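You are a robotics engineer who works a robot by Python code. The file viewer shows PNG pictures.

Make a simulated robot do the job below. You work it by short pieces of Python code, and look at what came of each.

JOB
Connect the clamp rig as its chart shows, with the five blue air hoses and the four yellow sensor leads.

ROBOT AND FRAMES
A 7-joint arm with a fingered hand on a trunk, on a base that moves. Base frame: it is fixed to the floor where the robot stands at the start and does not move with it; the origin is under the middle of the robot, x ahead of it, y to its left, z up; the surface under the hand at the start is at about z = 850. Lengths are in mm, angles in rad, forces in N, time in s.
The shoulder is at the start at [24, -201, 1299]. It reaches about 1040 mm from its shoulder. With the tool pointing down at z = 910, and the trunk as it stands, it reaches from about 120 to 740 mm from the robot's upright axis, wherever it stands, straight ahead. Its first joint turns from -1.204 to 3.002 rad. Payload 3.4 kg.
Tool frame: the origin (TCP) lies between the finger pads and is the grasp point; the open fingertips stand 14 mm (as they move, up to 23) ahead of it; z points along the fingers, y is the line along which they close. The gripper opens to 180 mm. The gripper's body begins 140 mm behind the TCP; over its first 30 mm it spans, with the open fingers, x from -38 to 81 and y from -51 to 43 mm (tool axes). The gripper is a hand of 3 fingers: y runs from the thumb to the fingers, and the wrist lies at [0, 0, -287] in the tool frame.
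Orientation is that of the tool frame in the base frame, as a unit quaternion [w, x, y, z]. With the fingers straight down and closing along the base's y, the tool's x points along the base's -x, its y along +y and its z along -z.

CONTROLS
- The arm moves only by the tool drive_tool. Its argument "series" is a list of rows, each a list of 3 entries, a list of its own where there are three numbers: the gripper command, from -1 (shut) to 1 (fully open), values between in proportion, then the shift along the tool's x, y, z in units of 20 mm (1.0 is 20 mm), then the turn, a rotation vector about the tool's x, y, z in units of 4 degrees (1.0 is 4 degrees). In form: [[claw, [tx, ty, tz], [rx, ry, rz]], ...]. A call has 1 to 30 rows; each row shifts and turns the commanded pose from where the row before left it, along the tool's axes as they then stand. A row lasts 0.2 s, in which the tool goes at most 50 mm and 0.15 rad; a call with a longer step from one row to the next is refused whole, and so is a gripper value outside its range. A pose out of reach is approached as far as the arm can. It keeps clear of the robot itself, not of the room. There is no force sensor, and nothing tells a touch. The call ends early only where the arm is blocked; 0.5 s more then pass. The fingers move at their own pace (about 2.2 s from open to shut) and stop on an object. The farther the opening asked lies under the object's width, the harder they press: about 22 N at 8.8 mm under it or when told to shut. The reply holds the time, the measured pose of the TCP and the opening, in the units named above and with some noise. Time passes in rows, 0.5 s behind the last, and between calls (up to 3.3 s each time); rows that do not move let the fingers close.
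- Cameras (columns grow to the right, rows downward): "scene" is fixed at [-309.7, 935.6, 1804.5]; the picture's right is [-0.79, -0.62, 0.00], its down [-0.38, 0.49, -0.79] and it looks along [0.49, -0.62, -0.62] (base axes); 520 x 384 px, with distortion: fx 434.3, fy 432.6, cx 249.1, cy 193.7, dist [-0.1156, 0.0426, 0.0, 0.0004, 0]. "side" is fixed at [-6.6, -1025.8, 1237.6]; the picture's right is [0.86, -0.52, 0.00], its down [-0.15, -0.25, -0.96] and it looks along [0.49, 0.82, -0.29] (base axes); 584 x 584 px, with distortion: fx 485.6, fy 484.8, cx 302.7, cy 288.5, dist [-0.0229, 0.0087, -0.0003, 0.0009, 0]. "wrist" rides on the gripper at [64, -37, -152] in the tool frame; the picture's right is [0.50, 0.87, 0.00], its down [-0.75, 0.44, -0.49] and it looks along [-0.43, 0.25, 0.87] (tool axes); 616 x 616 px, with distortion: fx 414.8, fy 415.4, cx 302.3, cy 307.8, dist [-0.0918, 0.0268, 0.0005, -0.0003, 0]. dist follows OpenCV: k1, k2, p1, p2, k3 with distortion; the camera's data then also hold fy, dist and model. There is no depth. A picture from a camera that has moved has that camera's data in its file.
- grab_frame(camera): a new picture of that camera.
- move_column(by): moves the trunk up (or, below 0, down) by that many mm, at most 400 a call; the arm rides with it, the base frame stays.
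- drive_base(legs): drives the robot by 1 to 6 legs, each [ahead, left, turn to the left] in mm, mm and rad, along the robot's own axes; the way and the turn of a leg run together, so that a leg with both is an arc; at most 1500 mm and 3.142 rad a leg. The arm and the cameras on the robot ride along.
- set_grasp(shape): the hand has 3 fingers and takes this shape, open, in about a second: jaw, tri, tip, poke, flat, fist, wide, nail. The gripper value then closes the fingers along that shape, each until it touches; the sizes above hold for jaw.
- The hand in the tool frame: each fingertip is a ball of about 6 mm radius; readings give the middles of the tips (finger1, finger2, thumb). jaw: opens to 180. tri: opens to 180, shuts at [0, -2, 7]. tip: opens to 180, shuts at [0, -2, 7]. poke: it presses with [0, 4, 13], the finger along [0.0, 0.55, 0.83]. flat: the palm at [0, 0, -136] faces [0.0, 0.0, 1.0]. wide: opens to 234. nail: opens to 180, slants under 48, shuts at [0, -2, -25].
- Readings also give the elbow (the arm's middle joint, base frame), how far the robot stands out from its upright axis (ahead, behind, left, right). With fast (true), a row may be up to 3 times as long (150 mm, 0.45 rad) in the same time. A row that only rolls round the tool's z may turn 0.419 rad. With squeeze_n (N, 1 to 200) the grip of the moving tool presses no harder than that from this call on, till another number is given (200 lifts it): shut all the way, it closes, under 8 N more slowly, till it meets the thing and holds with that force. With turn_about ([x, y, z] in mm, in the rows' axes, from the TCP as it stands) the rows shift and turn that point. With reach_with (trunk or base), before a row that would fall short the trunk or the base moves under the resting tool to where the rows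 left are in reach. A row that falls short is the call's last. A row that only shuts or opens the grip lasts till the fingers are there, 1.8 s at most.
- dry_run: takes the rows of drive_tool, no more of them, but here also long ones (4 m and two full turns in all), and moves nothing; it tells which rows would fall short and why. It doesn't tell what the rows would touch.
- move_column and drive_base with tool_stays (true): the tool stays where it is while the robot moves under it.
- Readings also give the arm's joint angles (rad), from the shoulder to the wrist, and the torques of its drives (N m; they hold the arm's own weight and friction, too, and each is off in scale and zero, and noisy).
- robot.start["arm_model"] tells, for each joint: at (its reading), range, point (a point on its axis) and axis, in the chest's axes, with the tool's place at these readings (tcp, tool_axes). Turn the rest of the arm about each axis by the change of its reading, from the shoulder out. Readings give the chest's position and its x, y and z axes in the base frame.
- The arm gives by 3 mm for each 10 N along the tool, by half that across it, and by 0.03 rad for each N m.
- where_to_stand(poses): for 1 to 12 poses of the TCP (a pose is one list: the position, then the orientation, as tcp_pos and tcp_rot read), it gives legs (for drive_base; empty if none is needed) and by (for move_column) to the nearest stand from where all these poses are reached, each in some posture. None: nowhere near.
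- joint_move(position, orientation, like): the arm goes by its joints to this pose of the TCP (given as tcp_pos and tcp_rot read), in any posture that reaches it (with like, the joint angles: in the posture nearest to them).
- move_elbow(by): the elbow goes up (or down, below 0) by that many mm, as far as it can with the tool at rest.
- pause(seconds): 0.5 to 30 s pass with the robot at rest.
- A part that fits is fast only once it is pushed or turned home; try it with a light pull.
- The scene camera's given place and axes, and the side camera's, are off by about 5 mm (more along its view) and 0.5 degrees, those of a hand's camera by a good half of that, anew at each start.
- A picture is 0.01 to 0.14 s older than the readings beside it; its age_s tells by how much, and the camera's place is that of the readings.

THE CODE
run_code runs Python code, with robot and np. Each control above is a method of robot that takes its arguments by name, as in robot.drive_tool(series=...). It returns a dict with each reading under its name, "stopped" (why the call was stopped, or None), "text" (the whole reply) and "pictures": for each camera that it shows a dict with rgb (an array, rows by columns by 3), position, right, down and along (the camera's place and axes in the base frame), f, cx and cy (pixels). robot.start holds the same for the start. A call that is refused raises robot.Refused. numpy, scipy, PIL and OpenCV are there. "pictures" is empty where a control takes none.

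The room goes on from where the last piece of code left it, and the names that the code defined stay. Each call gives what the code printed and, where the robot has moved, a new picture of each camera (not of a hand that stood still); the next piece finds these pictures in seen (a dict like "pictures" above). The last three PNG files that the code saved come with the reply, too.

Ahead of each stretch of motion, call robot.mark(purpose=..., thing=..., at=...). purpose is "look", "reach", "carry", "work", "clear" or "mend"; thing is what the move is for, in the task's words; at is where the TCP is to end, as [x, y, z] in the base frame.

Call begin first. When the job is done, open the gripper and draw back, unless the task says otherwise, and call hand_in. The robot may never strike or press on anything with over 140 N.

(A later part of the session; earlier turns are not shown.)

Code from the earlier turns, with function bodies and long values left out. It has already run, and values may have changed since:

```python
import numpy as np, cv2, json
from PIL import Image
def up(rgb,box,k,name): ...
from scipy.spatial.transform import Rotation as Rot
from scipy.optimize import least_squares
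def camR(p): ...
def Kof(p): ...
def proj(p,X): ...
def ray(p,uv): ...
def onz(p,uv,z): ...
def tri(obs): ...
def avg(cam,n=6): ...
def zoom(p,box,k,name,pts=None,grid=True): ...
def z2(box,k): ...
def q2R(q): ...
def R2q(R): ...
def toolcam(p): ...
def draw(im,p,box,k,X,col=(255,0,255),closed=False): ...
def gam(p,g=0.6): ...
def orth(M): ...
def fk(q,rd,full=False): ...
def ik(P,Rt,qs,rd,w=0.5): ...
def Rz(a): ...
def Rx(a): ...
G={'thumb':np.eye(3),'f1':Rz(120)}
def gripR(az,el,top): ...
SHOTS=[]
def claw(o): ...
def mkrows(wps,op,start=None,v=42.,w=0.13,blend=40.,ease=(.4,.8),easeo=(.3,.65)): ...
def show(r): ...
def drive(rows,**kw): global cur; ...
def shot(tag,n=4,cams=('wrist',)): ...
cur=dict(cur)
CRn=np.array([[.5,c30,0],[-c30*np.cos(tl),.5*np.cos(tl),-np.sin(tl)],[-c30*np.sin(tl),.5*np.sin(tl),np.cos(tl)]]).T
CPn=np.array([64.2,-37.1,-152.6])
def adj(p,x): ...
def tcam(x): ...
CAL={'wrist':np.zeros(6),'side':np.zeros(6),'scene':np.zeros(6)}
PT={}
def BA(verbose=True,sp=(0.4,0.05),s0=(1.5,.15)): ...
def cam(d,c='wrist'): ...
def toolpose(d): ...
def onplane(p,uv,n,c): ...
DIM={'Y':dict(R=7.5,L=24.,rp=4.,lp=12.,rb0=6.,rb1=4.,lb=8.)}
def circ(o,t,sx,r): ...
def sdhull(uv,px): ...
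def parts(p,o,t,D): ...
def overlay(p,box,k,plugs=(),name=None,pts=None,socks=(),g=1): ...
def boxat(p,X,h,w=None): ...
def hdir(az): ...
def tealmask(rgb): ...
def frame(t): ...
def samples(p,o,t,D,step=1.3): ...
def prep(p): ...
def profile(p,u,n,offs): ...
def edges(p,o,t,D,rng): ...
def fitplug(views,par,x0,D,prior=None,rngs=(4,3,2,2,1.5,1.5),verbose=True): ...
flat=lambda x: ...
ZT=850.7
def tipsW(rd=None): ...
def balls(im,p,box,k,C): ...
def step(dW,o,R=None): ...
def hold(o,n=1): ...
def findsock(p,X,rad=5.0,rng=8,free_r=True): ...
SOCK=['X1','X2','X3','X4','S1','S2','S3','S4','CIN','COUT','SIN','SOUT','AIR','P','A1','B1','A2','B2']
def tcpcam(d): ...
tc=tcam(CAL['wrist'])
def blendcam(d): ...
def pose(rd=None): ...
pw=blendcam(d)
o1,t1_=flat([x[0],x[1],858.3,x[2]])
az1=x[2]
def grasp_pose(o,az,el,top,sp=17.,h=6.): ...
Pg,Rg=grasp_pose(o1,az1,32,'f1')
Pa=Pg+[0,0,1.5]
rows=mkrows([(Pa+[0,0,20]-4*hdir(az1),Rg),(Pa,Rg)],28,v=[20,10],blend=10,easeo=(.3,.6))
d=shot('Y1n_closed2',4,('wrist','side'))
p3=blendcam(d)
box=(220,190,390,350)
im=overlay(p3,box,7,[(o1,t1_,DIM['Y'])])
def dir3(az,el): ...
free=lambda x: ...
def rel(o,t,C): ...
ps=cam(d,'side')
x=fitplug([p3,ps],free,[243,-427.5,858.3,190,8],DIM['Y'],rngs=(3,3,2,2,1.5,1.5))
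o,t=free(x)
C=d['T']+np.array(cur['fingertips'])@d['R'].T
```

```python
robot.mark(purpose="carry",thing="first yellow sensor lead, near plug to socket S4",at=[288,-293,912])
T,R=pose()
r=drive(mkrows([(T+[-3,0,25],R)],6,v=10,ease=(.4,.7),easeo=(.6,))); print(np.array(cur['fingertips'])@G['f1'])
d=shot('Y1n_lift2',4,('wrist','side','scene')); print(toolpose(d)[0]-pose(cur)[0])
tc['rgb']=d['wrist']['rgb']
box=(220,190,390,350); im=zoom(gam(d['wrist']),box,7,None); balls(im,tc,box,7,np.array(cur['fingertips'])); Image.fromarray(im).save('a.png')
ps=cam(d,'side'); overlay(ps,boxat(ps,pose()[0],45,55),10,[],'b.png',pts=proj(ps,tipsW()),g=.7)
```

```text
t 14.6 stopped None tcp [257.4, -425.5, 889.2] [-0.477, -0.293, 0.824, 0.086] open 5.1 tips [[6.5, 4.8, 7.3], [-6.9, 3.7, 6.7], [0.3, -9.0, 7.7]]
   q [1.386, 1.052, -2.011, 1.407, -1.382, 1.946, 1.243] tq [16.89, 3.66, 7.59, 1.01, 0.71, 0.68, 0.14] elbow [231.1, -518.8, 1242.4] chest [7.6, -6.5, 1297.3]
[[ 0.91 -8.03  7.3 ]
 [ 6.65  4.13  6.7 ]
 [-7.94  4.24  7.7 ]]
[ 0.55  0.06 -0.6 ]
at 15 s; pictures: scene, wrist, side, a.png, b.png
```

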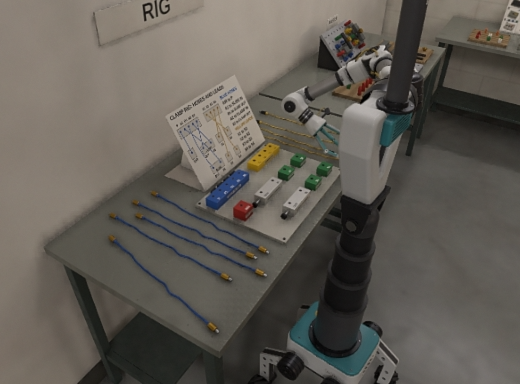

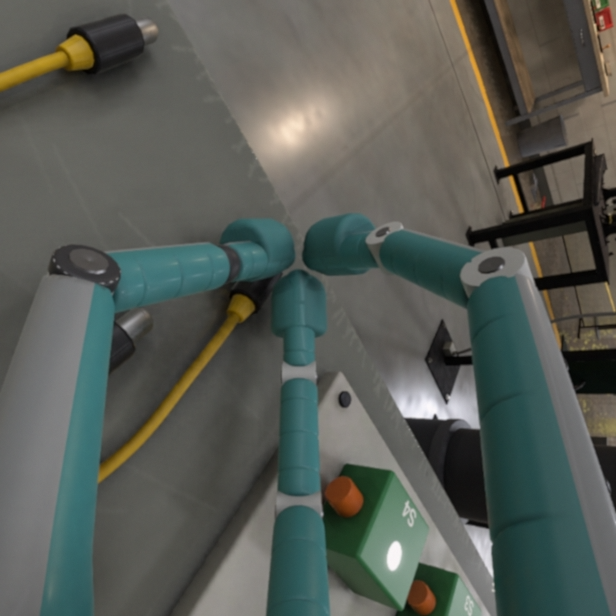

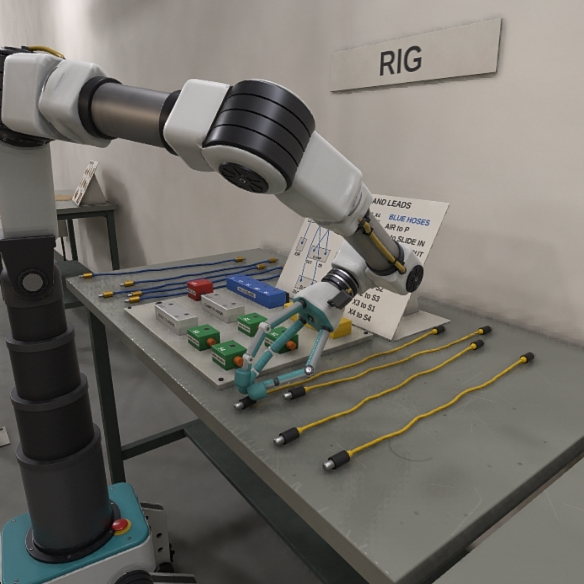

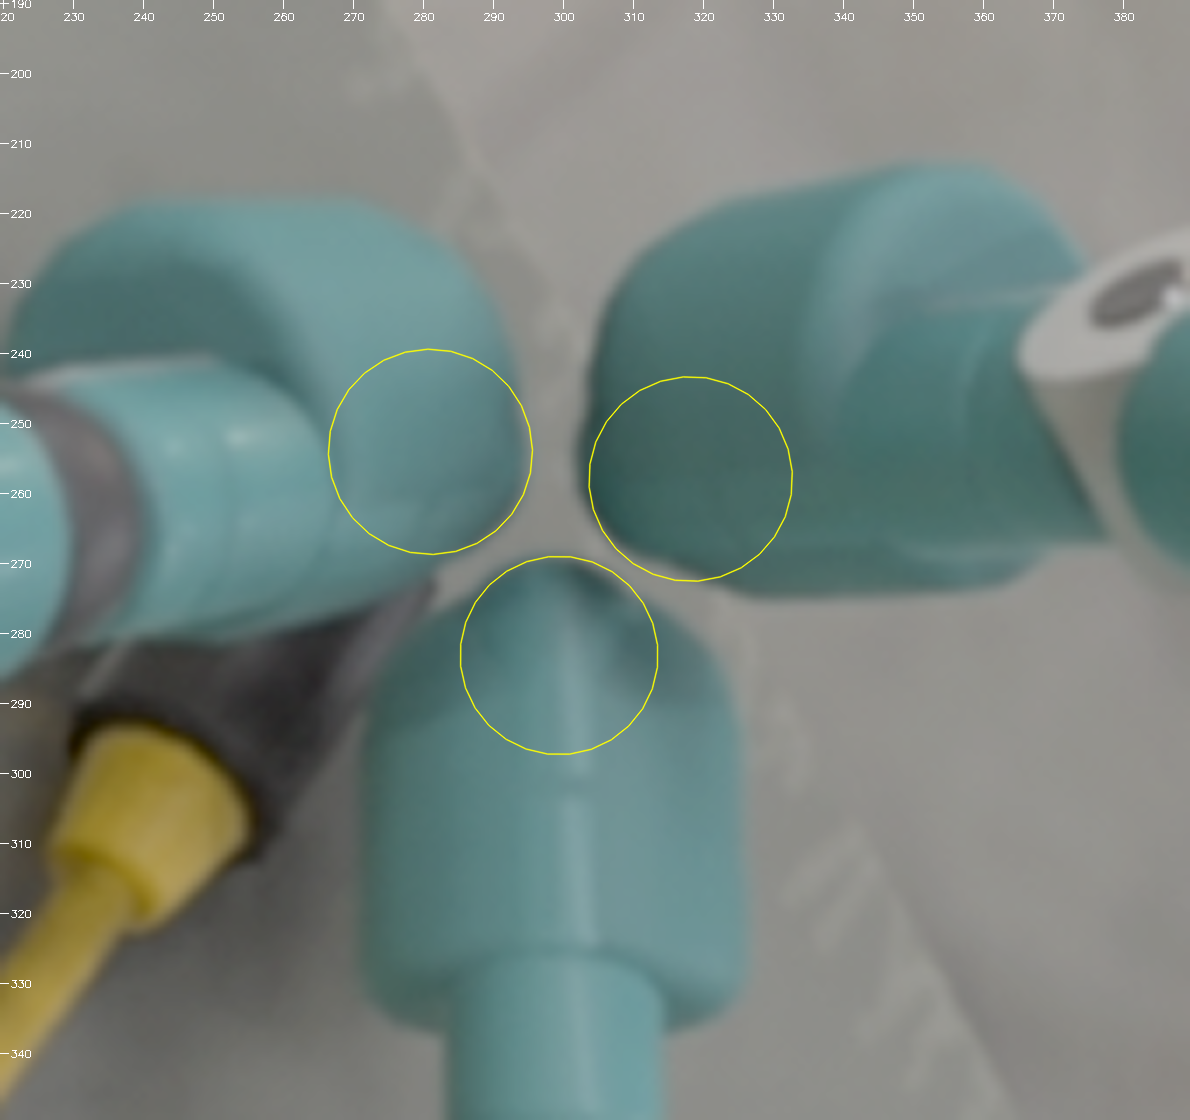

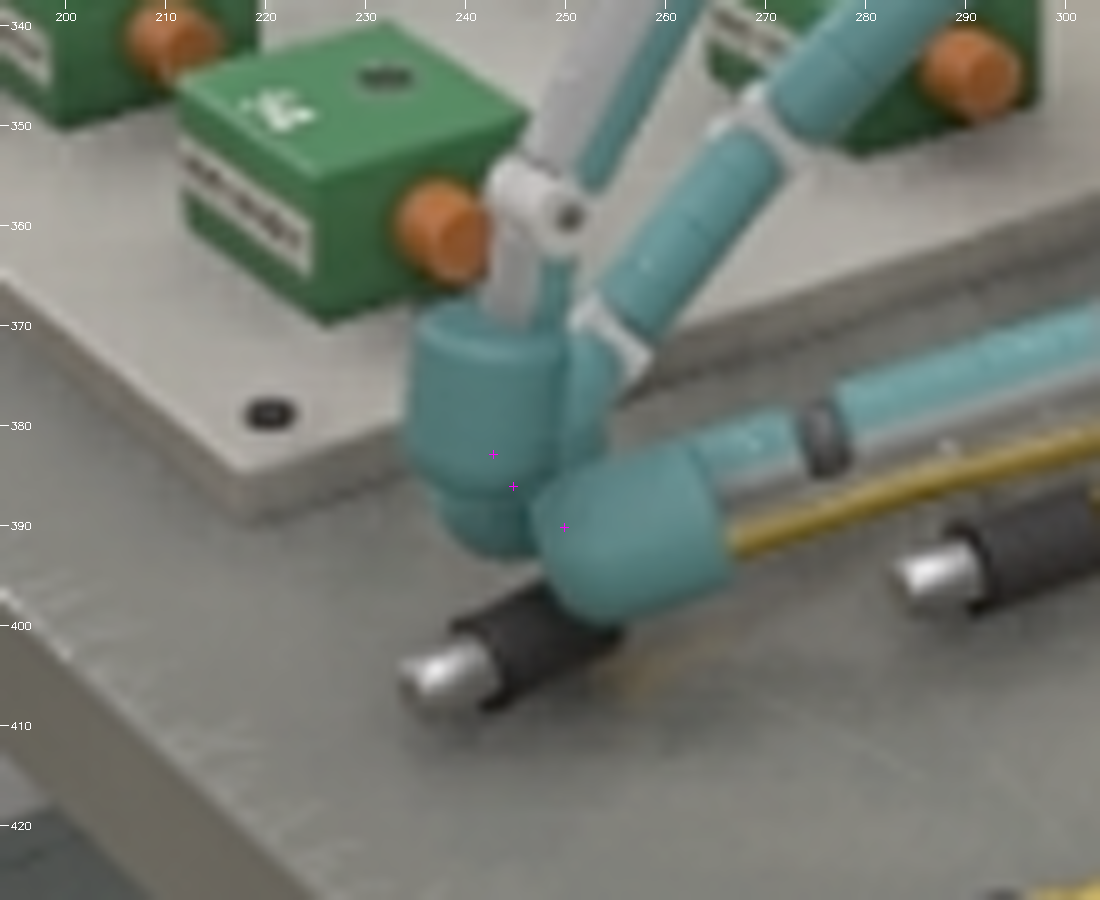

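```python
d=SHOTS[-1]; pw=blendcam(d); ps=cam(d,'side')
x=fitplug([pw,ps],lambda x:flat([x[0],x[1],858.3,x[2]]),[242,-428.5,192],DIM['Y'],rngs=(4,3,2,2,1.5,1.5))
o1,t1_=flat([x[0],x[1],858.3,x[2]]); az1=x[2]
Image.fromarray(np.hstack([overlay(pw,boxat(pw,o1-12*t1_,45),7,[(o1,t1_,DIM['Y'])],g=.7),overlay(ps,boxat(ps,o1-12*t1_,21),15,[(o1,t1_,DIM['Y'])],g=.7)])).save('a.png')
x=fitplug([pw,ps],free,[*o1,az1,0],DIM['Y'],rngs=(2,1.5,1.5))
```

```text
fit [ 242.76 -427.37  195.87] n [88, 34] med 0.26 sd [0.15 0.31 0.8 ]
fit [ 241.71 -427.75  858.62  197.7    -3.69] n [87, 36] med 0.27 sd [0.57 0.53 0.63 1.42 2.08]
at 15 s; pictures: a.png
```

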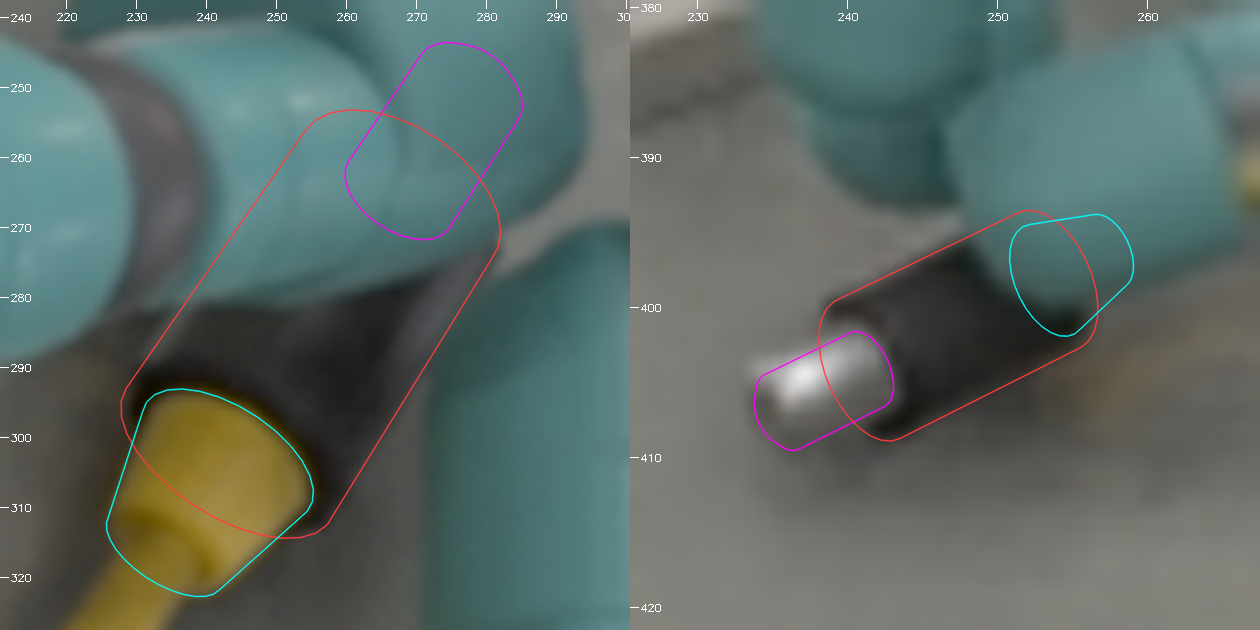

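```python
def grasp_pose(o,az,el,top,sp=17.,press=2.,op=26.):
    Rt=gripR(az,el,top); Rgf=Rt@G[top]; pin=np.r_[(o-sp*hdir(az))[:2],0]
    P=pin-Rgf@[0,7.3,6.9]; P[2]=ZT+6-press-(Rgf@[0,(op/2+6)/2,7.0])[2]
    return P,Rt
Pg,Rg=grasp_pose(o1,195.5,32,'f1',sp=17.5); print(Pg)
robot.mark(purpose="mend",thing="near plug of the first yellow sensor lead",at=Pg.tolist())
T,R=pose()
rows=mkrows([(Pg+[0,0,16],Rg),(Pg,Rg)],26,v=[8,8],blend=5,easeo=(.35,.7))
r=drive(rows); print('aim',Pg,pose()[0],tipsW(),np.array(cur['fingertips'])@G['f1'])
d=shot('Y1n_down3',4,('wrist','side')); pw=blendcam(d); ps=cam(d,'side')
x=fitplug([pw],lambda x:flat([x[0],x[1],858.3,x[2]]),[o1[0],o1[1],az1],DIM['Y'])
o,t=flat([x[0],x[1],858.3,x[2]]); C=d['T']+np.array(cur['fingertips'])@d['R'].T; rel(o,t,C)
x=fitplug([pw,ps],free,[*o,x[2],0],DIM['Y'],rngs=(2,1.5,1.5)); o,t=free(x); rel(o,t,C)
Image.fromarray(np.hstack([overlay(pw,boxat(pw,o-12*t,50),7,[(o,t,DIM['Y'])],g=.6),overlay(ps,boxat(ps,o-12*t,25),14,[(o,t,DIM['Y'])],g=.6,pts=proj(ps,C))])).save('a.png')
```

```text
[ 261.53 -422.17  866.47]
t 15.9 stopped None tcp [262.8, -422.9, 868.9] [-0.484, -0.335, 0.806, 0.061] open 24.4 tips [[16.6, 10.4, 7.4], [-16.6, 9.2, 6.9], [0.2, -19.3, 7.5]]
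   q [1.358, 0.991, -2.021, 1.401, -1.438, 1.925, 1.206] tq [16.89, 2.98, 6.97, 1.21, 0.54, 0.21, 0.09] elbow [247.4, -506.4, 1229.2] chest [8.3, -7.1, 1297.2]
aim [ 261.53 -422.17  866.47] [ 262.09 -422.24  868.67] [[ 245.9  -425.9   881.43]
 [ 257.1  -406.77  856.68]
 [ 265.18 -438.86  856.71]] [[  0.71 -19.58   7.4 ]
 [ 16.27   9.78   6.9 ]
 [-16.81   9.48   7.5 ]]
fit [ 243.57 -427.12  194.78] n [159] med 0.33 sd [0.12 0.11 0.4 ]
   s -2.6 side 0.3 up 23.1 dist 23.1
   s -18.3 side -16.3 up -1.0 dist 16.3
   s -17.9 side 16.8 up -2.2 dist 16.9
fit [ 242.54 -426.96  857.35  194.82   -0.02] n [161, 33] med 0.27 sd [0.39 0.12 0.32 0.37 0.51]
   s -3.5 side 0.7 up 24.1 dist 24.1
   s -19.2 side -15.8 up -0.1 dist 15.8
   s -18.8 side 17.3 up -1.3 dist 17.3
at 16 s; pictures: scene, wrist, side, a.png
```

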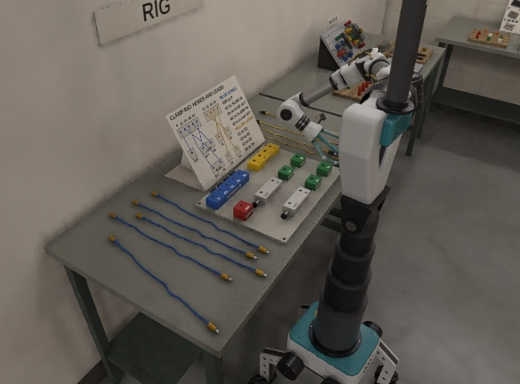

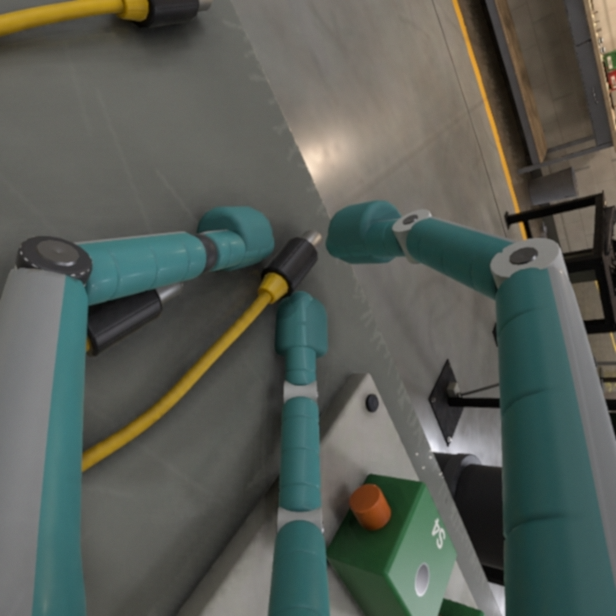

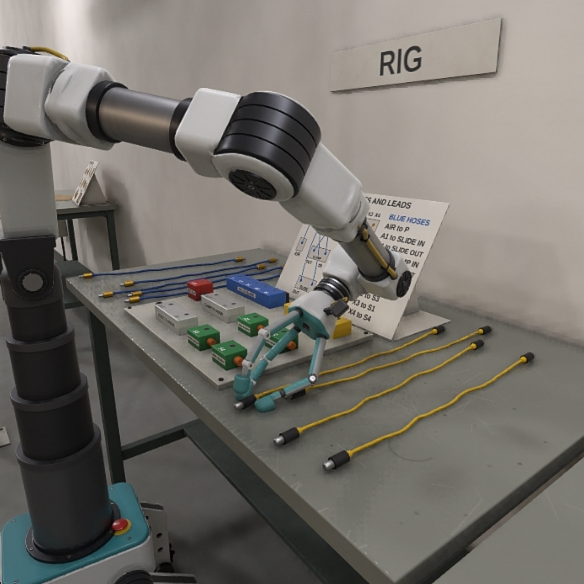

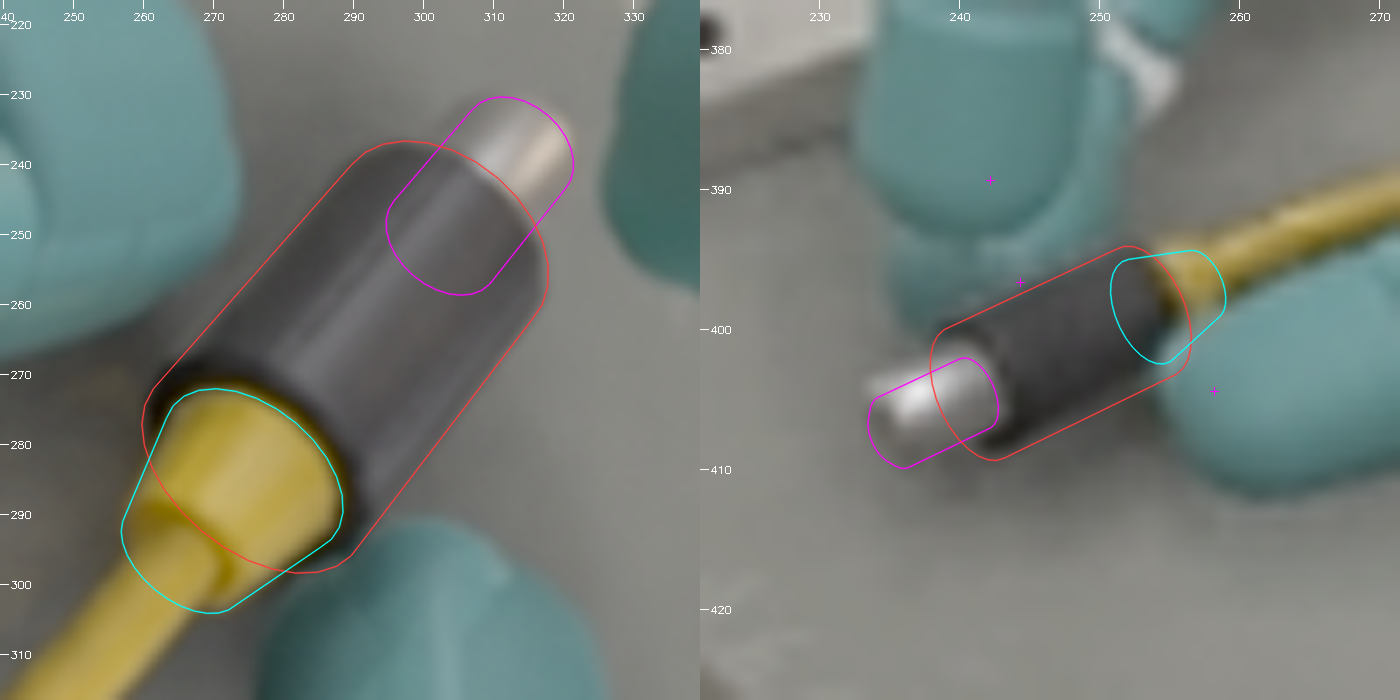

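```python
r=drive([step([-.5,0,-.6],21),step([0,0,0],21)]+hold(13,2))
print(pose()[0],tipsW(),np.array(cur['fingertips'])@G['f1'])
d=shot('Y1n_closed3',4,('wrist','side')); pw=blendcam(d); ps=cam(d,'side'); C=d['T']+np.array(cur['fingertips'])@d['R'].T
x=fitplug([pw,ps],free,x,DIM['Y'],rngs=(3,2,1.5,1.5)); o,t=free(x); rel(o,t,C)
Image.fromarray(np.hstack([overlay(pw,boxat(pw,o-12*t,50),7,[(o,t,DIM['Y'])],g=.6),overlay(ps,boxat(ps,o-12*t,25),14,[(o,t,DIM['Y'])],g=.6,pts=proj(ps,C))])).save('a.png')
```

```text
t 17.6 stopped None tcp [261.2, -421.2, 866.9] [-0.483, -0.335, 0.807, 0.062] open 17.0 tips [[4.6, 2.7, 3.4], [-10.2, 7.8, 5.6], [0.2, -12.7, 6.3]]
   q [1.356, 0.991, -2.021, 1.403, -1.438, 1.922, 1.208] tq [17.41, 3.42, 7.25, 1.39, 0.6, 0.52, 0.14] elbow [247.4, -506.4, 1229.2] chest [8.2, -7.1, 1297.2]
[ 261.38 -420.72  867.71] [[ 255.87 -422.17  870.46]
 [ 256.18 -409.86  860.55]
 [ 262.26 -431.99  859.16]] [[  0.04  -5.33   3.4 ]
 [ 11.85   4.93   5.6 ]
 [-11.1    6.18   6.3 ]]
fit [ 242.31 -426.21  857.79  192.08    0.58] n [46, 24] med 0.24 sd [0.69 0.22 0.55 0.83 1.73]
   s -14.2 side -1.7 up 12.5 dist 12.6
   s -17.0 side -13.2 up 2.0 dist 13.3
   s -18.3 side 9.8 up 1.7 dist 9.9
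at 18 s; pictures: scene, wrist, side, a.png
```

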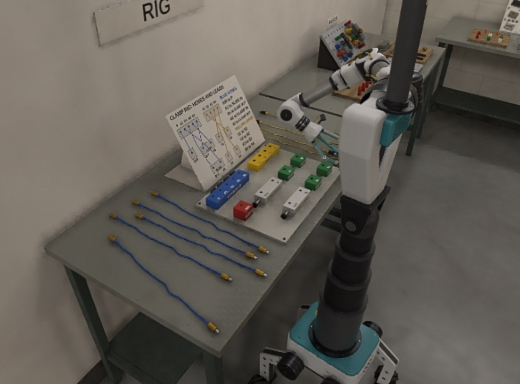

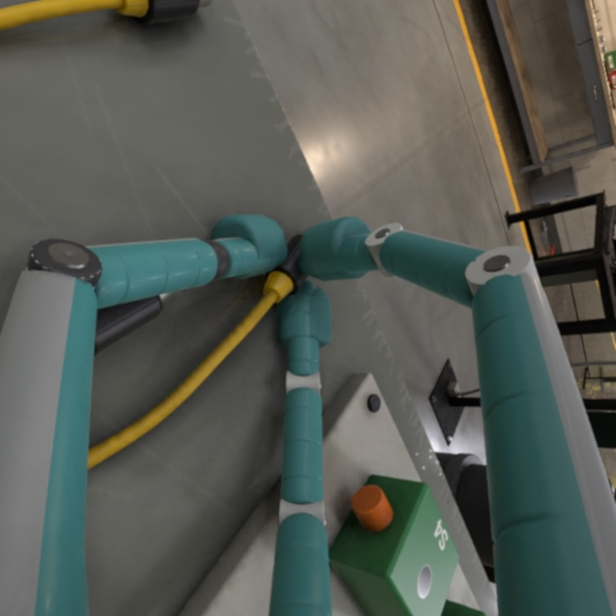

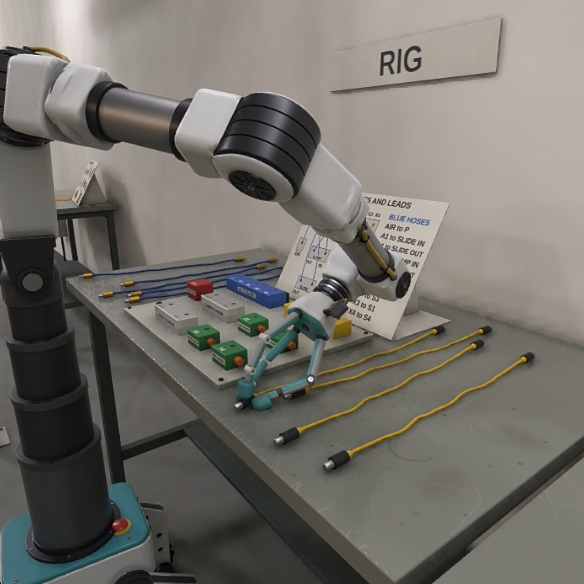

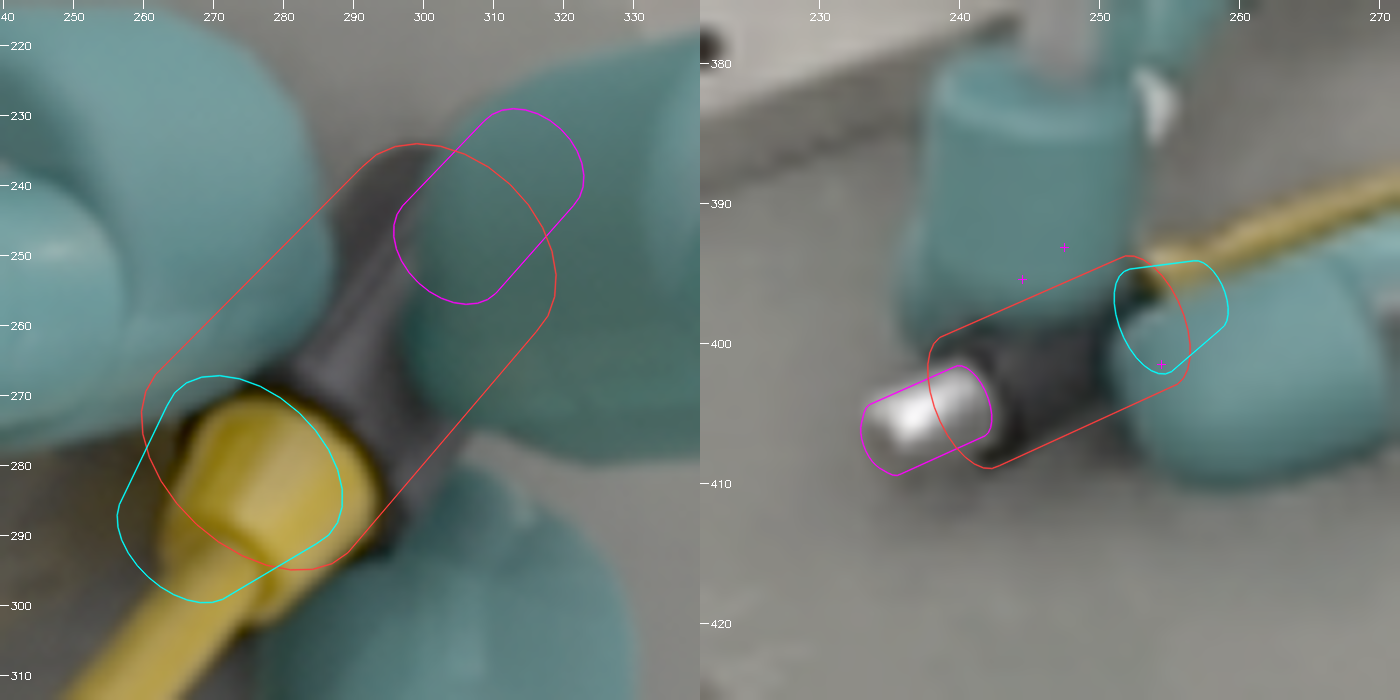

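```python
robot.mark(purpose="carry",thing="first yellow sensor lead, near plug to socket S4",at=[288,-293,912])
r=drive([step([0,0,3],13),step([0,0,5],13),step([0,0,6],13)]); print(np.array(cur['fingertips'])@G['f1'])
d=shot('Y1n_lift3',4,('wrist','side','scene')); print(toolpose(d)[0]-pose(cur)[0])
tc['rgb']=d['wrist']['rgb']
box=(230,200,370,340); im=zoom(gam(d['wrist']),box,5,None); balls(im,tc,box,5,np.array(cur['fingertips']))
ps=cam(d,'side'); Image.fromarray(np.hstack([im,overlay(ps,boxat(ps,pose()[0],35),10,[],None,pts=proj(ps,tipsW()),g=.7)])).save('a.png')
```

```text
t 18.8 stopped None tcp [260.8, -422.1, 881.9] [-0.482, -0.336, 0.807, 0.061] open 17.0 tips [[4.6, 2.7, 3.4], [-11.6, 6.9, 5.6], [0.2, -12.7, 6.3]]
   q [1.377, 1.011, -2.014, 1.433, -1.436, 1.944, 1.218] tq [17.8, 3.93, 7.85, 1.82, 0.7, 0.72, 0.1] elbow [245.1, -509.9, 1238.9] chest [8.3, -7.2, 1297.2]
[[  0.04  -5.33   3.4 ]
 [ 11.78   6.6    5.6 ]
 [-11.1    6.18   6.3 ]]
[ 1.07  1.55 -0.35]
at 19 s; pictures: scene, wrist, side, a.png
```

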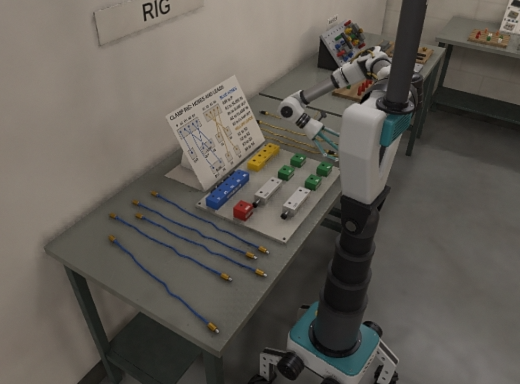

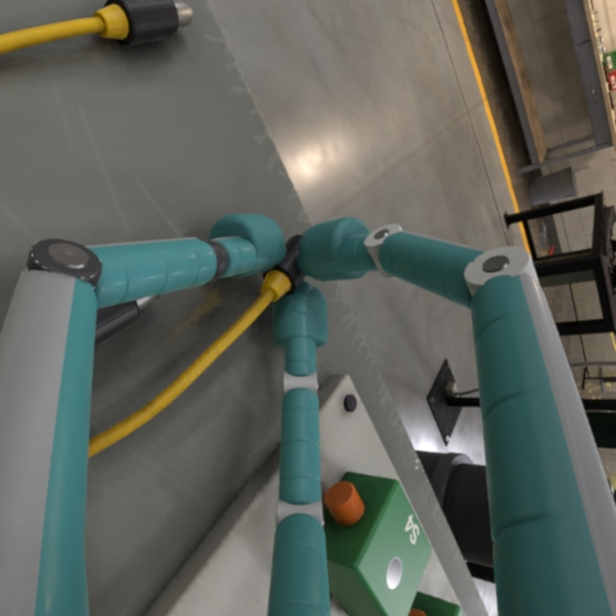

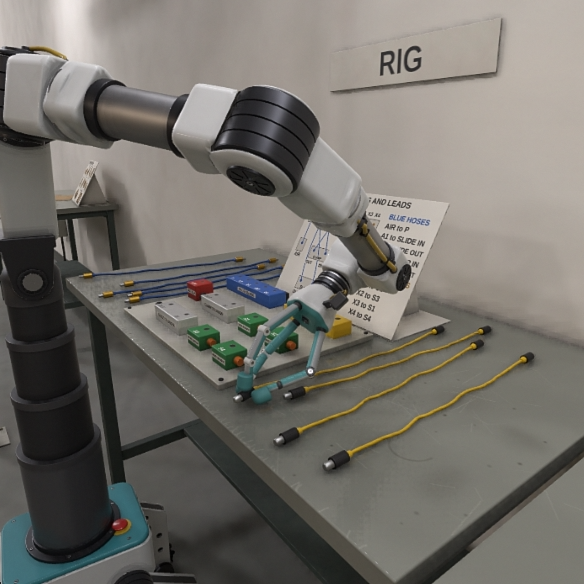

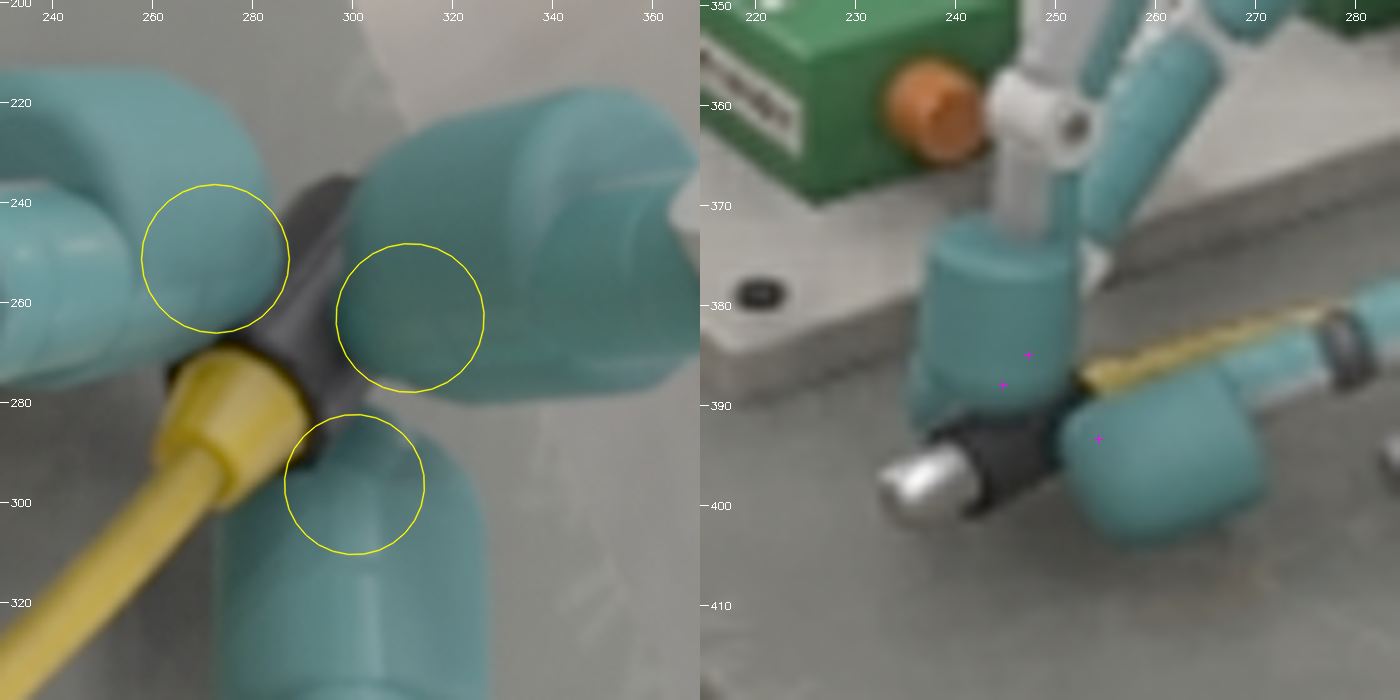

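```python
def fitdims(views,par,x0,D,keys,iters=4,rng=1.8):
    D=dict(D); x=np.array(x0,float)
    for it in range(iters):
        x=fitplug(views,par,x,D,rngs=(rng,),verbose=False); o0,t0=par(x); base=[edges(p,o0,t0,D,rng) for p in views]
        # the same outline points under changed sizes
        def warp(q,k,Dn):
            sx=q@t0; w=q-np.outer(sx,t0); r=np.linalg.norm(w,axis=1); sn=sx.copy(); rn=r.copy()
            m=k==0; sn[m]=sx[m]*Dn['lp']/D['lp']; rn[m]=r[m]*Dn['rp']/D['rp']
            m=k==1; sn[m]=sx[m]*Dn['L']/D['L']; rn[m]=r[m]*Dn['R']/D['R']
            m=k==2; f=(-sx[m]-D['L'])/D['lb']; sn[m]=-Dn['L']-f*Dn['lb']; rn[m]=r[m]*(Dn['rb0']*(1-f)+Dn['rb1']*f)/(D['rb0']*(1-f)+D['rb1']*f)
            return np.outer(sn,t0)+w*(rn/r)[:,None]
        def f(y):
            o,t=par(y[:len(x)]); Dn=dict(D); Dn.update(zip(keys,y[len(x):])); Rm=Rot.from_rotvec(np.cross(t0,t)).as_matrix()
            return np.concatenate([((proj(p,o+warp(q,k,Dn)@Rm.T)-u)*n).sum(1)*w for p,(q,u,n,w,k) in zip(views,base)]+[(y[len(x):]-[D[k] for k in keys])*.3])
        r=least_squares(f,np.r_[x,[D[k] for k in keys]],loss='cauchy',f_scale=.5); x=r.x[:len(x)]; D.update(zip(keys,r.x[len(x):]))
    print(x,{k:round(float(v),2) for k,v in D.items()},np.median(np.abs(r.fun))); return x,D
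pa=blendcam(SHOTS[2]); pb=blendcam([q for q in SHOTS if q['tag']=='Y1n_down3'][0]); p1=blendcam(SHOTS[1])
fl=lambda x:flat([x[0],x[1],858.3,x[2]])
ks=['R','L','rp','lp','rb0','rb1']
fitdims([pa],fl,[242,-426.6,187],DIM['Y'],ks); fitdims([pb],fl,[243.6,-427.1,194.8],DIM['Y'],ks); fitdims([p1],fl,[242.45,-427.2,186.6],DIM['Y'],ks)
x,D2=fitdims([p1],fl,[319.8,-440.3,183],DIM['Y'],ks,6,2.5); x3,D3=fitdims([p1],fl,[252.4,-535.5,189],DIM['Y'],ks,6,2.5)
Image.fromarray(np.hstack([overlay(p1,boxat(p1,fl(x)[0]-12*fl(x)[1],50),7,[(*fl(x),D2)],g=.7),overlay(p1,boxat(p1,fl(x3)[0]-12*fl(x3)[1],50),7,[(*fl(x3),D3)],g=.7)])).save('a.png')
```

```text
[ 242.44 -426.89  186.95] {'R': 7.41, 'L': 23.6, 'rp': 2.36, 'lp': 12.73, 'rb0': 5.58, 'rb1': 3.92, 'lb': 8.0} 0.14957936927239995
[ 243.61 -427.06  194.29] {'R': 7.37, 'L': 23.57, 'rp': 2.09, 'lp': 14.47, 'rb0': 5.58, 'rb1': 3.93, 'lb': 8.0} 0.16225929534405842
[ 242.71 -427.41  187.37] {'R': 7.61, 'L': 23.37, 'rp': 2.27, 'lp': 13.44, 'rb0': 5.48, 'rb1': 3.83, 'lb': 8.0} 0.11258817036610821
[ 319.69 -439.65  181.94] {'R': 7.4, 'L': 23.54, 'rp': 3.33, 'lp': 12.44, 'rb0': 5.49, 'rb1': 3.86, 'lb': 8.0} 0.09048668749408392
[ 252.57 -535.4   189.2 ] {'R': 7.41, 'L': 23.63, 'rp': 3.15, 'lp': 12.49, 'rb0': 5.57, 'rb1': 3.91, 'lb': 8.0} 0.14783421419376203
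at 19 s; pictures: a.png
```

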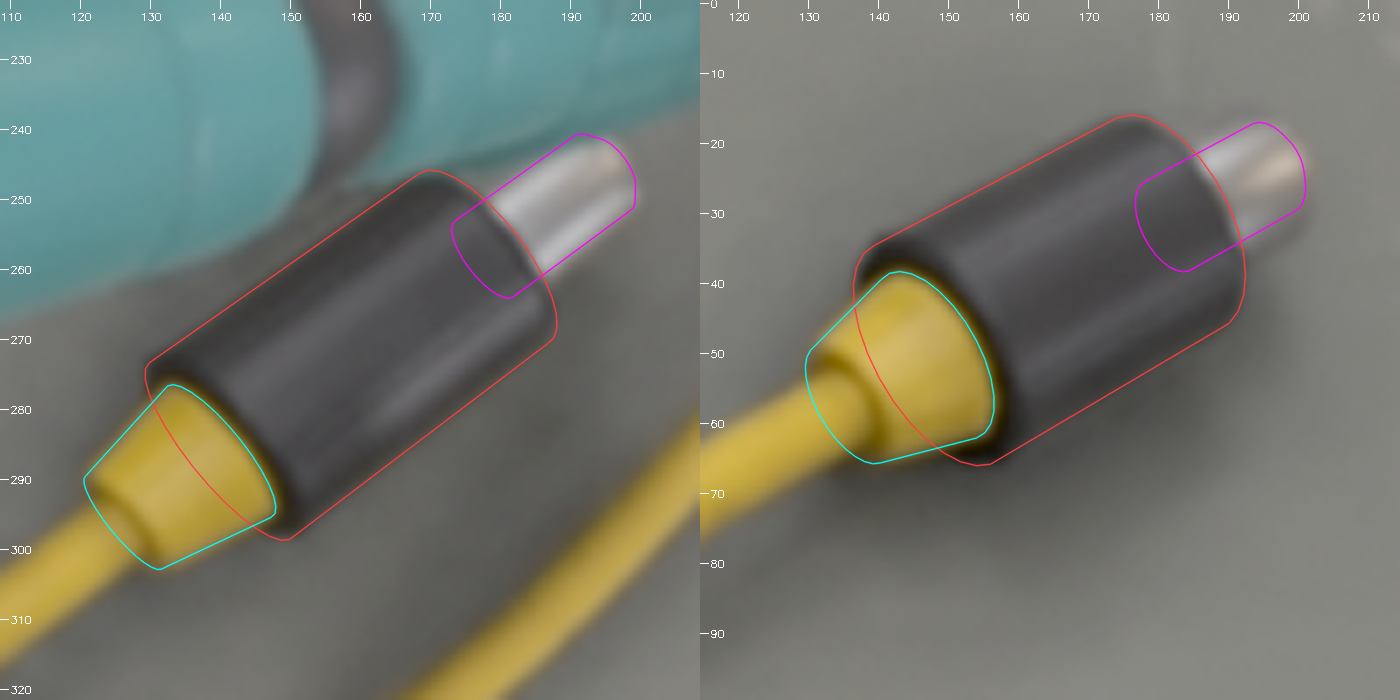

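```python
DIM['Y']=dict(R=7.42,L=23.6,rp=4.,lp=12.,rb0=5.55,rb1=3.9,lb=8.)
_edges0=edges
def edges(p,o,t,D,rng):
    q,u,n,w,k=_edges0(p,o,t,D,rng); return q,u,n,w*np.where(k==0,.35,1.),k
def gcam(d,top,c='wrist'):
    "camera c of the shot, in the grip frame"
    if c=='wrist':
        q=tcam(CAL['wrist']); M=G[top].T; q['rgb']=d['wrist']['rgb']; pos=M@q['position']
    else:
        q=cam(d,c); M=(d['R']@G[top]).T; pos=M@(q['position']-d['T'])
    q=dict(q); Rc=M@camR(q); q['position']=pos; q['right'],q['down'],q['along']=Rc.T; q.pop('_f',None); q.pop('_t',None); return q
def held(x):
    "x: the point of the axis 17 mm behind the shoulder (grip frame), alpha, yaw"
    a,b=np.radians(x[3]),np.radians(x[4]); t=np.array([np.sin(b),-np.sin(a)*np.cos(b),np.cos(a)*np.cos(b)]); return np.array(x[:3])+17*t,t
d=SHOTS[-1]; blendcam(d); gw=gcam(d,'f1'); gs=gcam(d,'f1','side'); Cg=np.array(d['rd']['fingertips'])@G['f1']
for xi in ([0,8,5,32,0],[0.5,8.5,6,30,2],[0,7,5,35,-2]):
    x=fitplug([gw],held,xi,DIM['Y'],prior=lambda y:np.array([(y[0]-.3)/.5]),rngs=(4,3,2,2,1.5,1.5)); o,t=held(x); print('  tip',o+12*t)
rel(o,t,Cg)
x2=fitplug([gw,gs],held,x,DIM['Y'],prior=lambda y:np.array([(y[0]-.3)/.5]),rngs=(2,2,1.5,1.5)); print('  tip',held(x2)[0]+12*held(x2)[1])
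Image.fromarray(np.hstack([overlay(gw,boxat(gw,o-12*t,50),7,[(o,t,DIM['Y'])],g=.6),overlay(gs,boxat(gs,o-12*t,25),14,[(o,t,DIM['Y'])],g=.6,pts=proj(gs,Cg))])).save('a.png')
```

```text
fit [-0.79  6.41  6.7  28.76  0.34] n [71] med 0.12 sd [0.57 0.42 1.61 1.07 0.56]
  tip [-0.62 -7.55 32.13]
fit [-0.8   6.4   6.69 28.76  0.34] n [71] med 0.11 sd [0.57 0.42 1.61 1.07 0.56]
  tip [-0.63 -7.55 32.12]
fit [-0.79  6.41  6.71 28.76  0.33] n [71] med 0.12 sd [0.57 0.42 1.61 1.06 0.56]
  tip [-0.62 -7.54 32.14]
   s -14.2 side -1.1 up 11.9 dist 11.9
   s -18.0 side -12.6 up 0.0 dist 12.6
   s -17.3 side 10.3 up 0.7 dist 10.3
fit [-0.45  6.65  7.68 28.83  0.14] n [71, 13] med 0.11 sd [0.39 0.27 1.08 1.13 0.54]
  tip [-0.38 -7.33 33.08]
at 19 s; pictures: a.png
```

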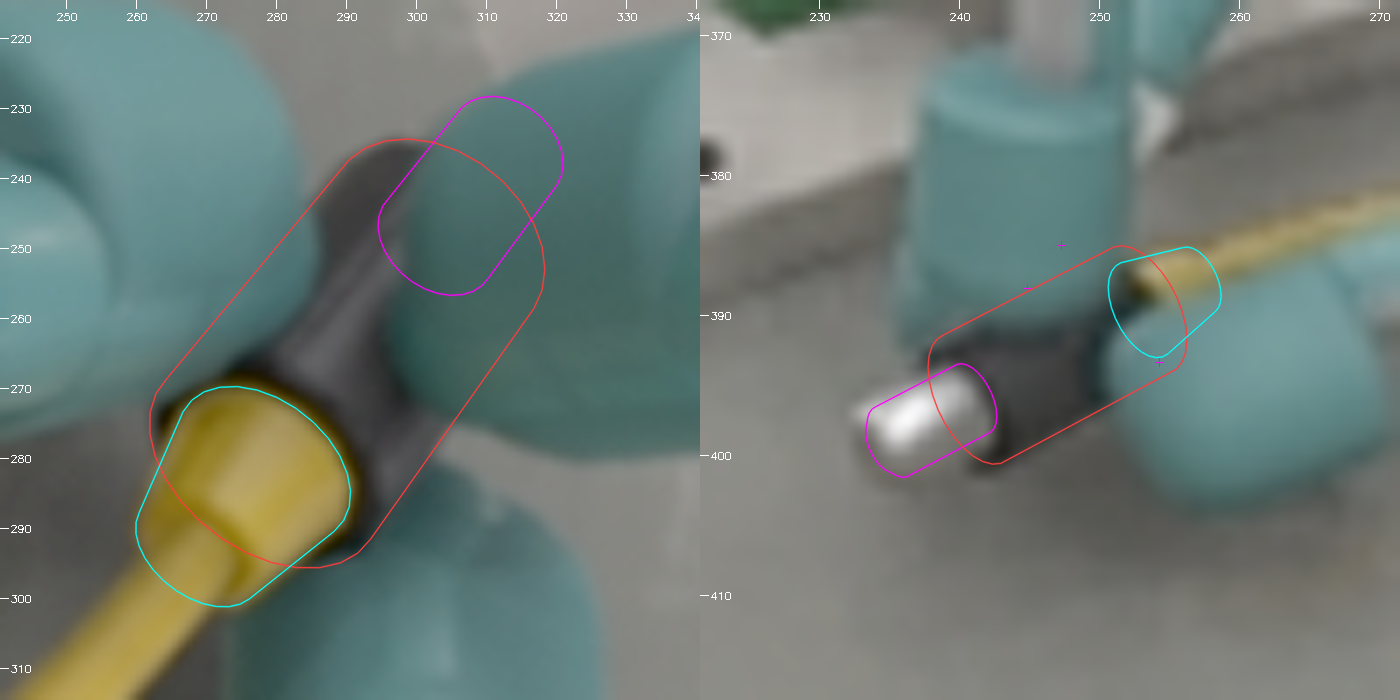

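```python
def insR(xh,lam,top):
    o,t=held(xh); Rgf=gripR(lam,90+xh[3],top)@G[top]; v=Rgf@t; ax=np.cross(v,[0,0,-1.])
    Rgf=Rot.from_rotvec(ax/max(np.linalg.norm(ax),1e-9)*np.arcsin(np.linalg.norm(ax))).as_matrix()@Rgf
    return Rgf@G[top].T
def tipin(xh,top):
    o,t=held(xh); return G[top]@(o+12*t)
def insP(xh,Rt,top,X): return np.array(X,float)-Rt@tipin(xh,top)
def predict(P,Rt):
    q=tcam(CAL['wrist']); q=dict(q); Rc=Rt@camR(q); q['position']=P+Rt@q['position']; q['right'],q['down'],q['along']=Rc.T; return q
xh=x2.copy(); top='f1'
for lam in (195,215,235):
    Ri=insR(xh,lam,top); Pi=insP(xh,Ri,top,PT['S4']+[0,0,0]); qq,e=ik(Pi,Ri,cur['joint angles'],cur); print(lam,Pi,qq,round(e,1),fk(qq,cur,True)[2][3])
Ri=insR(xh,220,top)
for H in (0,15,25,35):
    pc=predict(insP(xh,Ri,top,PT['S4']+[0,0,H]),Ri); print(H,{k:np.round(proj(pc,PT[k])[0]).tolist() for k in('S4','S3','S2','S1','SIN','scFR','X4')})
Ph=insP(xh,Ri,top,PT['S4']+[0,0,32]); T,R=pose()
wps=[(T+[-25,-3,45],R),(np.array([135,-445,985.]),gripR(195,52,top)),(np.array([245,-345,1000.]),gripR(215,105,top)),(Ph,Ri)]
rows=mkrows(wps,13,v=[30,35,35,25],blend=[40,25,40]); print(len(rows),robot.dry_run(series=rows)['text'])
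print(np.array([p_[0] for p_ in mkrows.path]))
```

```text
195 [ 278.55 -294.67  925.23] [ 2.07  2.26 -2.32  2.5  -2.03  1.1   1.12] 21.2 [-164.1  -511.25 1173.78]
215 [ 279.8  -297.74  925.23] [ 1.58  2.05 -2.03  2.44 -1.82  0.78  0.82] 0.0 [-124.47 -554.45 1284.27]
235 [ 282.03 -300.2   925.23] [ 1.66  2.01 -2.09  2.3  -1.54  0.87  0.25] 0.0 [-109.08 -559.97 1271.97]
0 {'S4': [314.0, 235.0], 'S3': [309.0, 367.0], 'S2': [130.0, 187.0], 'S1': [168.0, 314.0], 'SIN': [305.0, 441.0], 'scFR': [463.0, 127.0], 'X4': [-20.0, 137.0]}
15 {'S4': [326.0, 219.0], 'S3': [319.0, 351.0], 'S2': [148.0, 175.0], 'S1': [181.0, 301.0], 'SIN': [312.0, 425.0], 'scFR': [468.0, 115.0], 'X4': [-0.0, 128.0]}
25 {'S4': [334.0, 209.0], 'S3': [325.0, 340.0], 'S2': [159.0, 168.0], 'S1': [189.0, 293.0], 'SIN': [317.0, 415.0], 'scFR': [471.0, 108.0], 'X4': [13.0, 123.0]}
35 {'S4': [341.0, 199.0], 'S3': [330.0, 330.0], 'S2': [170.0, 161.0], 'S1': [197.0, 285.0], 'SIN': [322.0, 405.0], 'scFR': [474.0, 101.0], 'X4': [25.0, 118.0]}
17 every row is in reach
fingertips at the last pose, as now bent (base frame): [[278.0, -301.0, 950.0], [279.0, -285.0, 954.0], [294.0, -302.0, 955.0]]
[[ 255.53 -422.02  892.16]
 [ 243.32 -423.59  912.65]
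 [ 220.61 -427.63  934.41]
 [ 191.42 -433.49  952.55]
 [ 161.63 -439.57  969.68]
 [ 144.88 -439.18  983.15]
 [ 153.24 -428.42  987.49]
 [ 167.72 -415.25  989.46]
 [ 182.21 -402.08  991.44]
 [ 196.69 -388.92  993.41]
 [ 211.18 -375.75  995.39]
 [ 225.77 -362.24  996.61]
 [ 240.94 -347.04  994.04]
 [ 256.16 -329.9   985.27]
 [ 268.74 -313.65  971.22]
 [ 276.64 -303.23  961.65]
 [ 280.28 -298.43  957.23]]
at 19 s; pictures: scene, wrist, side
```

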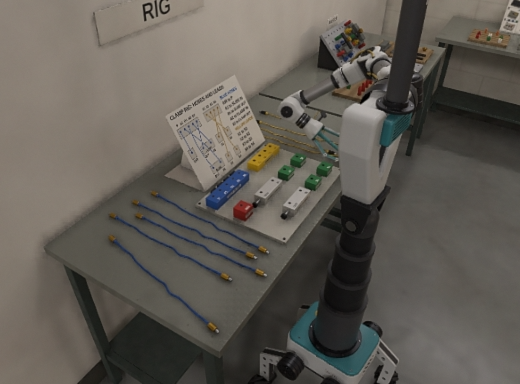

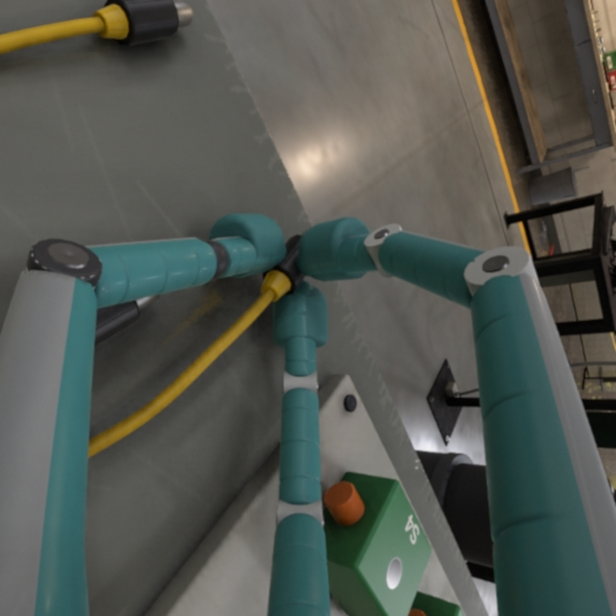

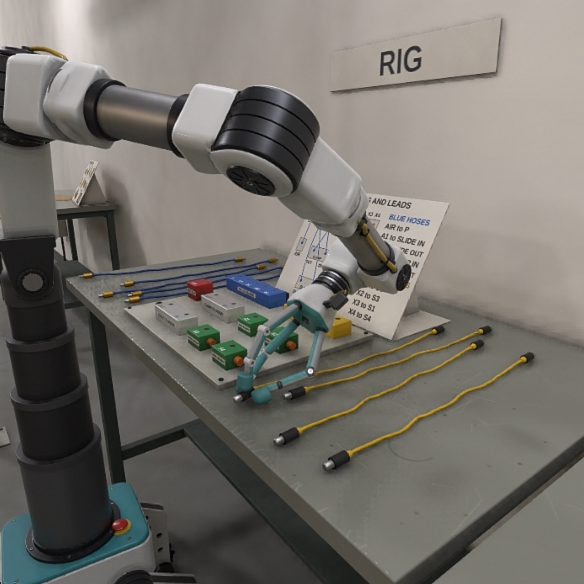

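```python
Ri=insR(xh,228,top); Ph=insP(xh,Ri,top,PT['S4']+[0,0,32]); wps[-1]=(Ph,Ri); wps[2]=(np.array([245,-345,1000.]),gripR(220,103,top))
rows=mkrows(wps,13,v=[28,30,35,22],w=.12,blend=[40,25,40])
r=drive(rows)
d=shot('S4_hover',4,('wrist','side','scene')); pw=blendcam(d); print(d['T'],Ph,np.array(cur['fingertips'])@G['f1'])
gw=gcam(d,top); x=fitplug([gw],held,xh,DIM['Y'],prior=lambda y:np.array([(y[0]+.3)/.5,(y[2]-7.4)/1]),rngs=(4,3,2,2,1.5,1.5)); o,t=held(x); print('tip',o+12*t)
gs=gcam(d,top,'side')
overlay(pw,(0,0,616,616),2,[],'a.png',socks=[PT[k] for k in SOCK if (PT[k]-pw['position'])@pw['along']>100])
Image.fromarray(np.hstack([overlay(gw,boxat(gw,o,58),6,[(o,t,DIM['Y'])],g=.6),overlay(gs,boxat(gs,o,29),12,[(o,t,DIM['Y'])],g=.6)])).save('b.png')
```

```text
t 23.9 stopped None tcp [281.1, -301.1, 956.3] [0.248, -0.61, 0.752, 0.041] open 17.0 tips [[5.0, 1.5, 4.3], [-11.1, 5.8, 6.4], [0.2, -12.7, 6.3]]
   q [1.871, 2.101, -2.126, 2.384, -1.623, 1.038, 0.461] tq [-0.77, -4.49, 6.73, 4.11, 0.77, -0.51, 0.15] elbow [-136.8, -549.0, 1239.2] chest [4.0, -7.5, 1302.9]
[ 281.06 -299.93  956.87] [ 281.16 -299.43  957.23] [[ -1.2   -5.08   4.3 ]
 [ 10.57   6.71   6.4 ]
 [-11.1    6.18   6.3 ]]
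fit [-0.24  7.17  9.01 30.98  0.13] n [56] med 0.15 sd [0.45 0.39 1.32 1.33 0.59]
tip [-0.17 -7.76 33.87]
at 24 s; pictures: scene, wrist, side, a.png, b.png
```

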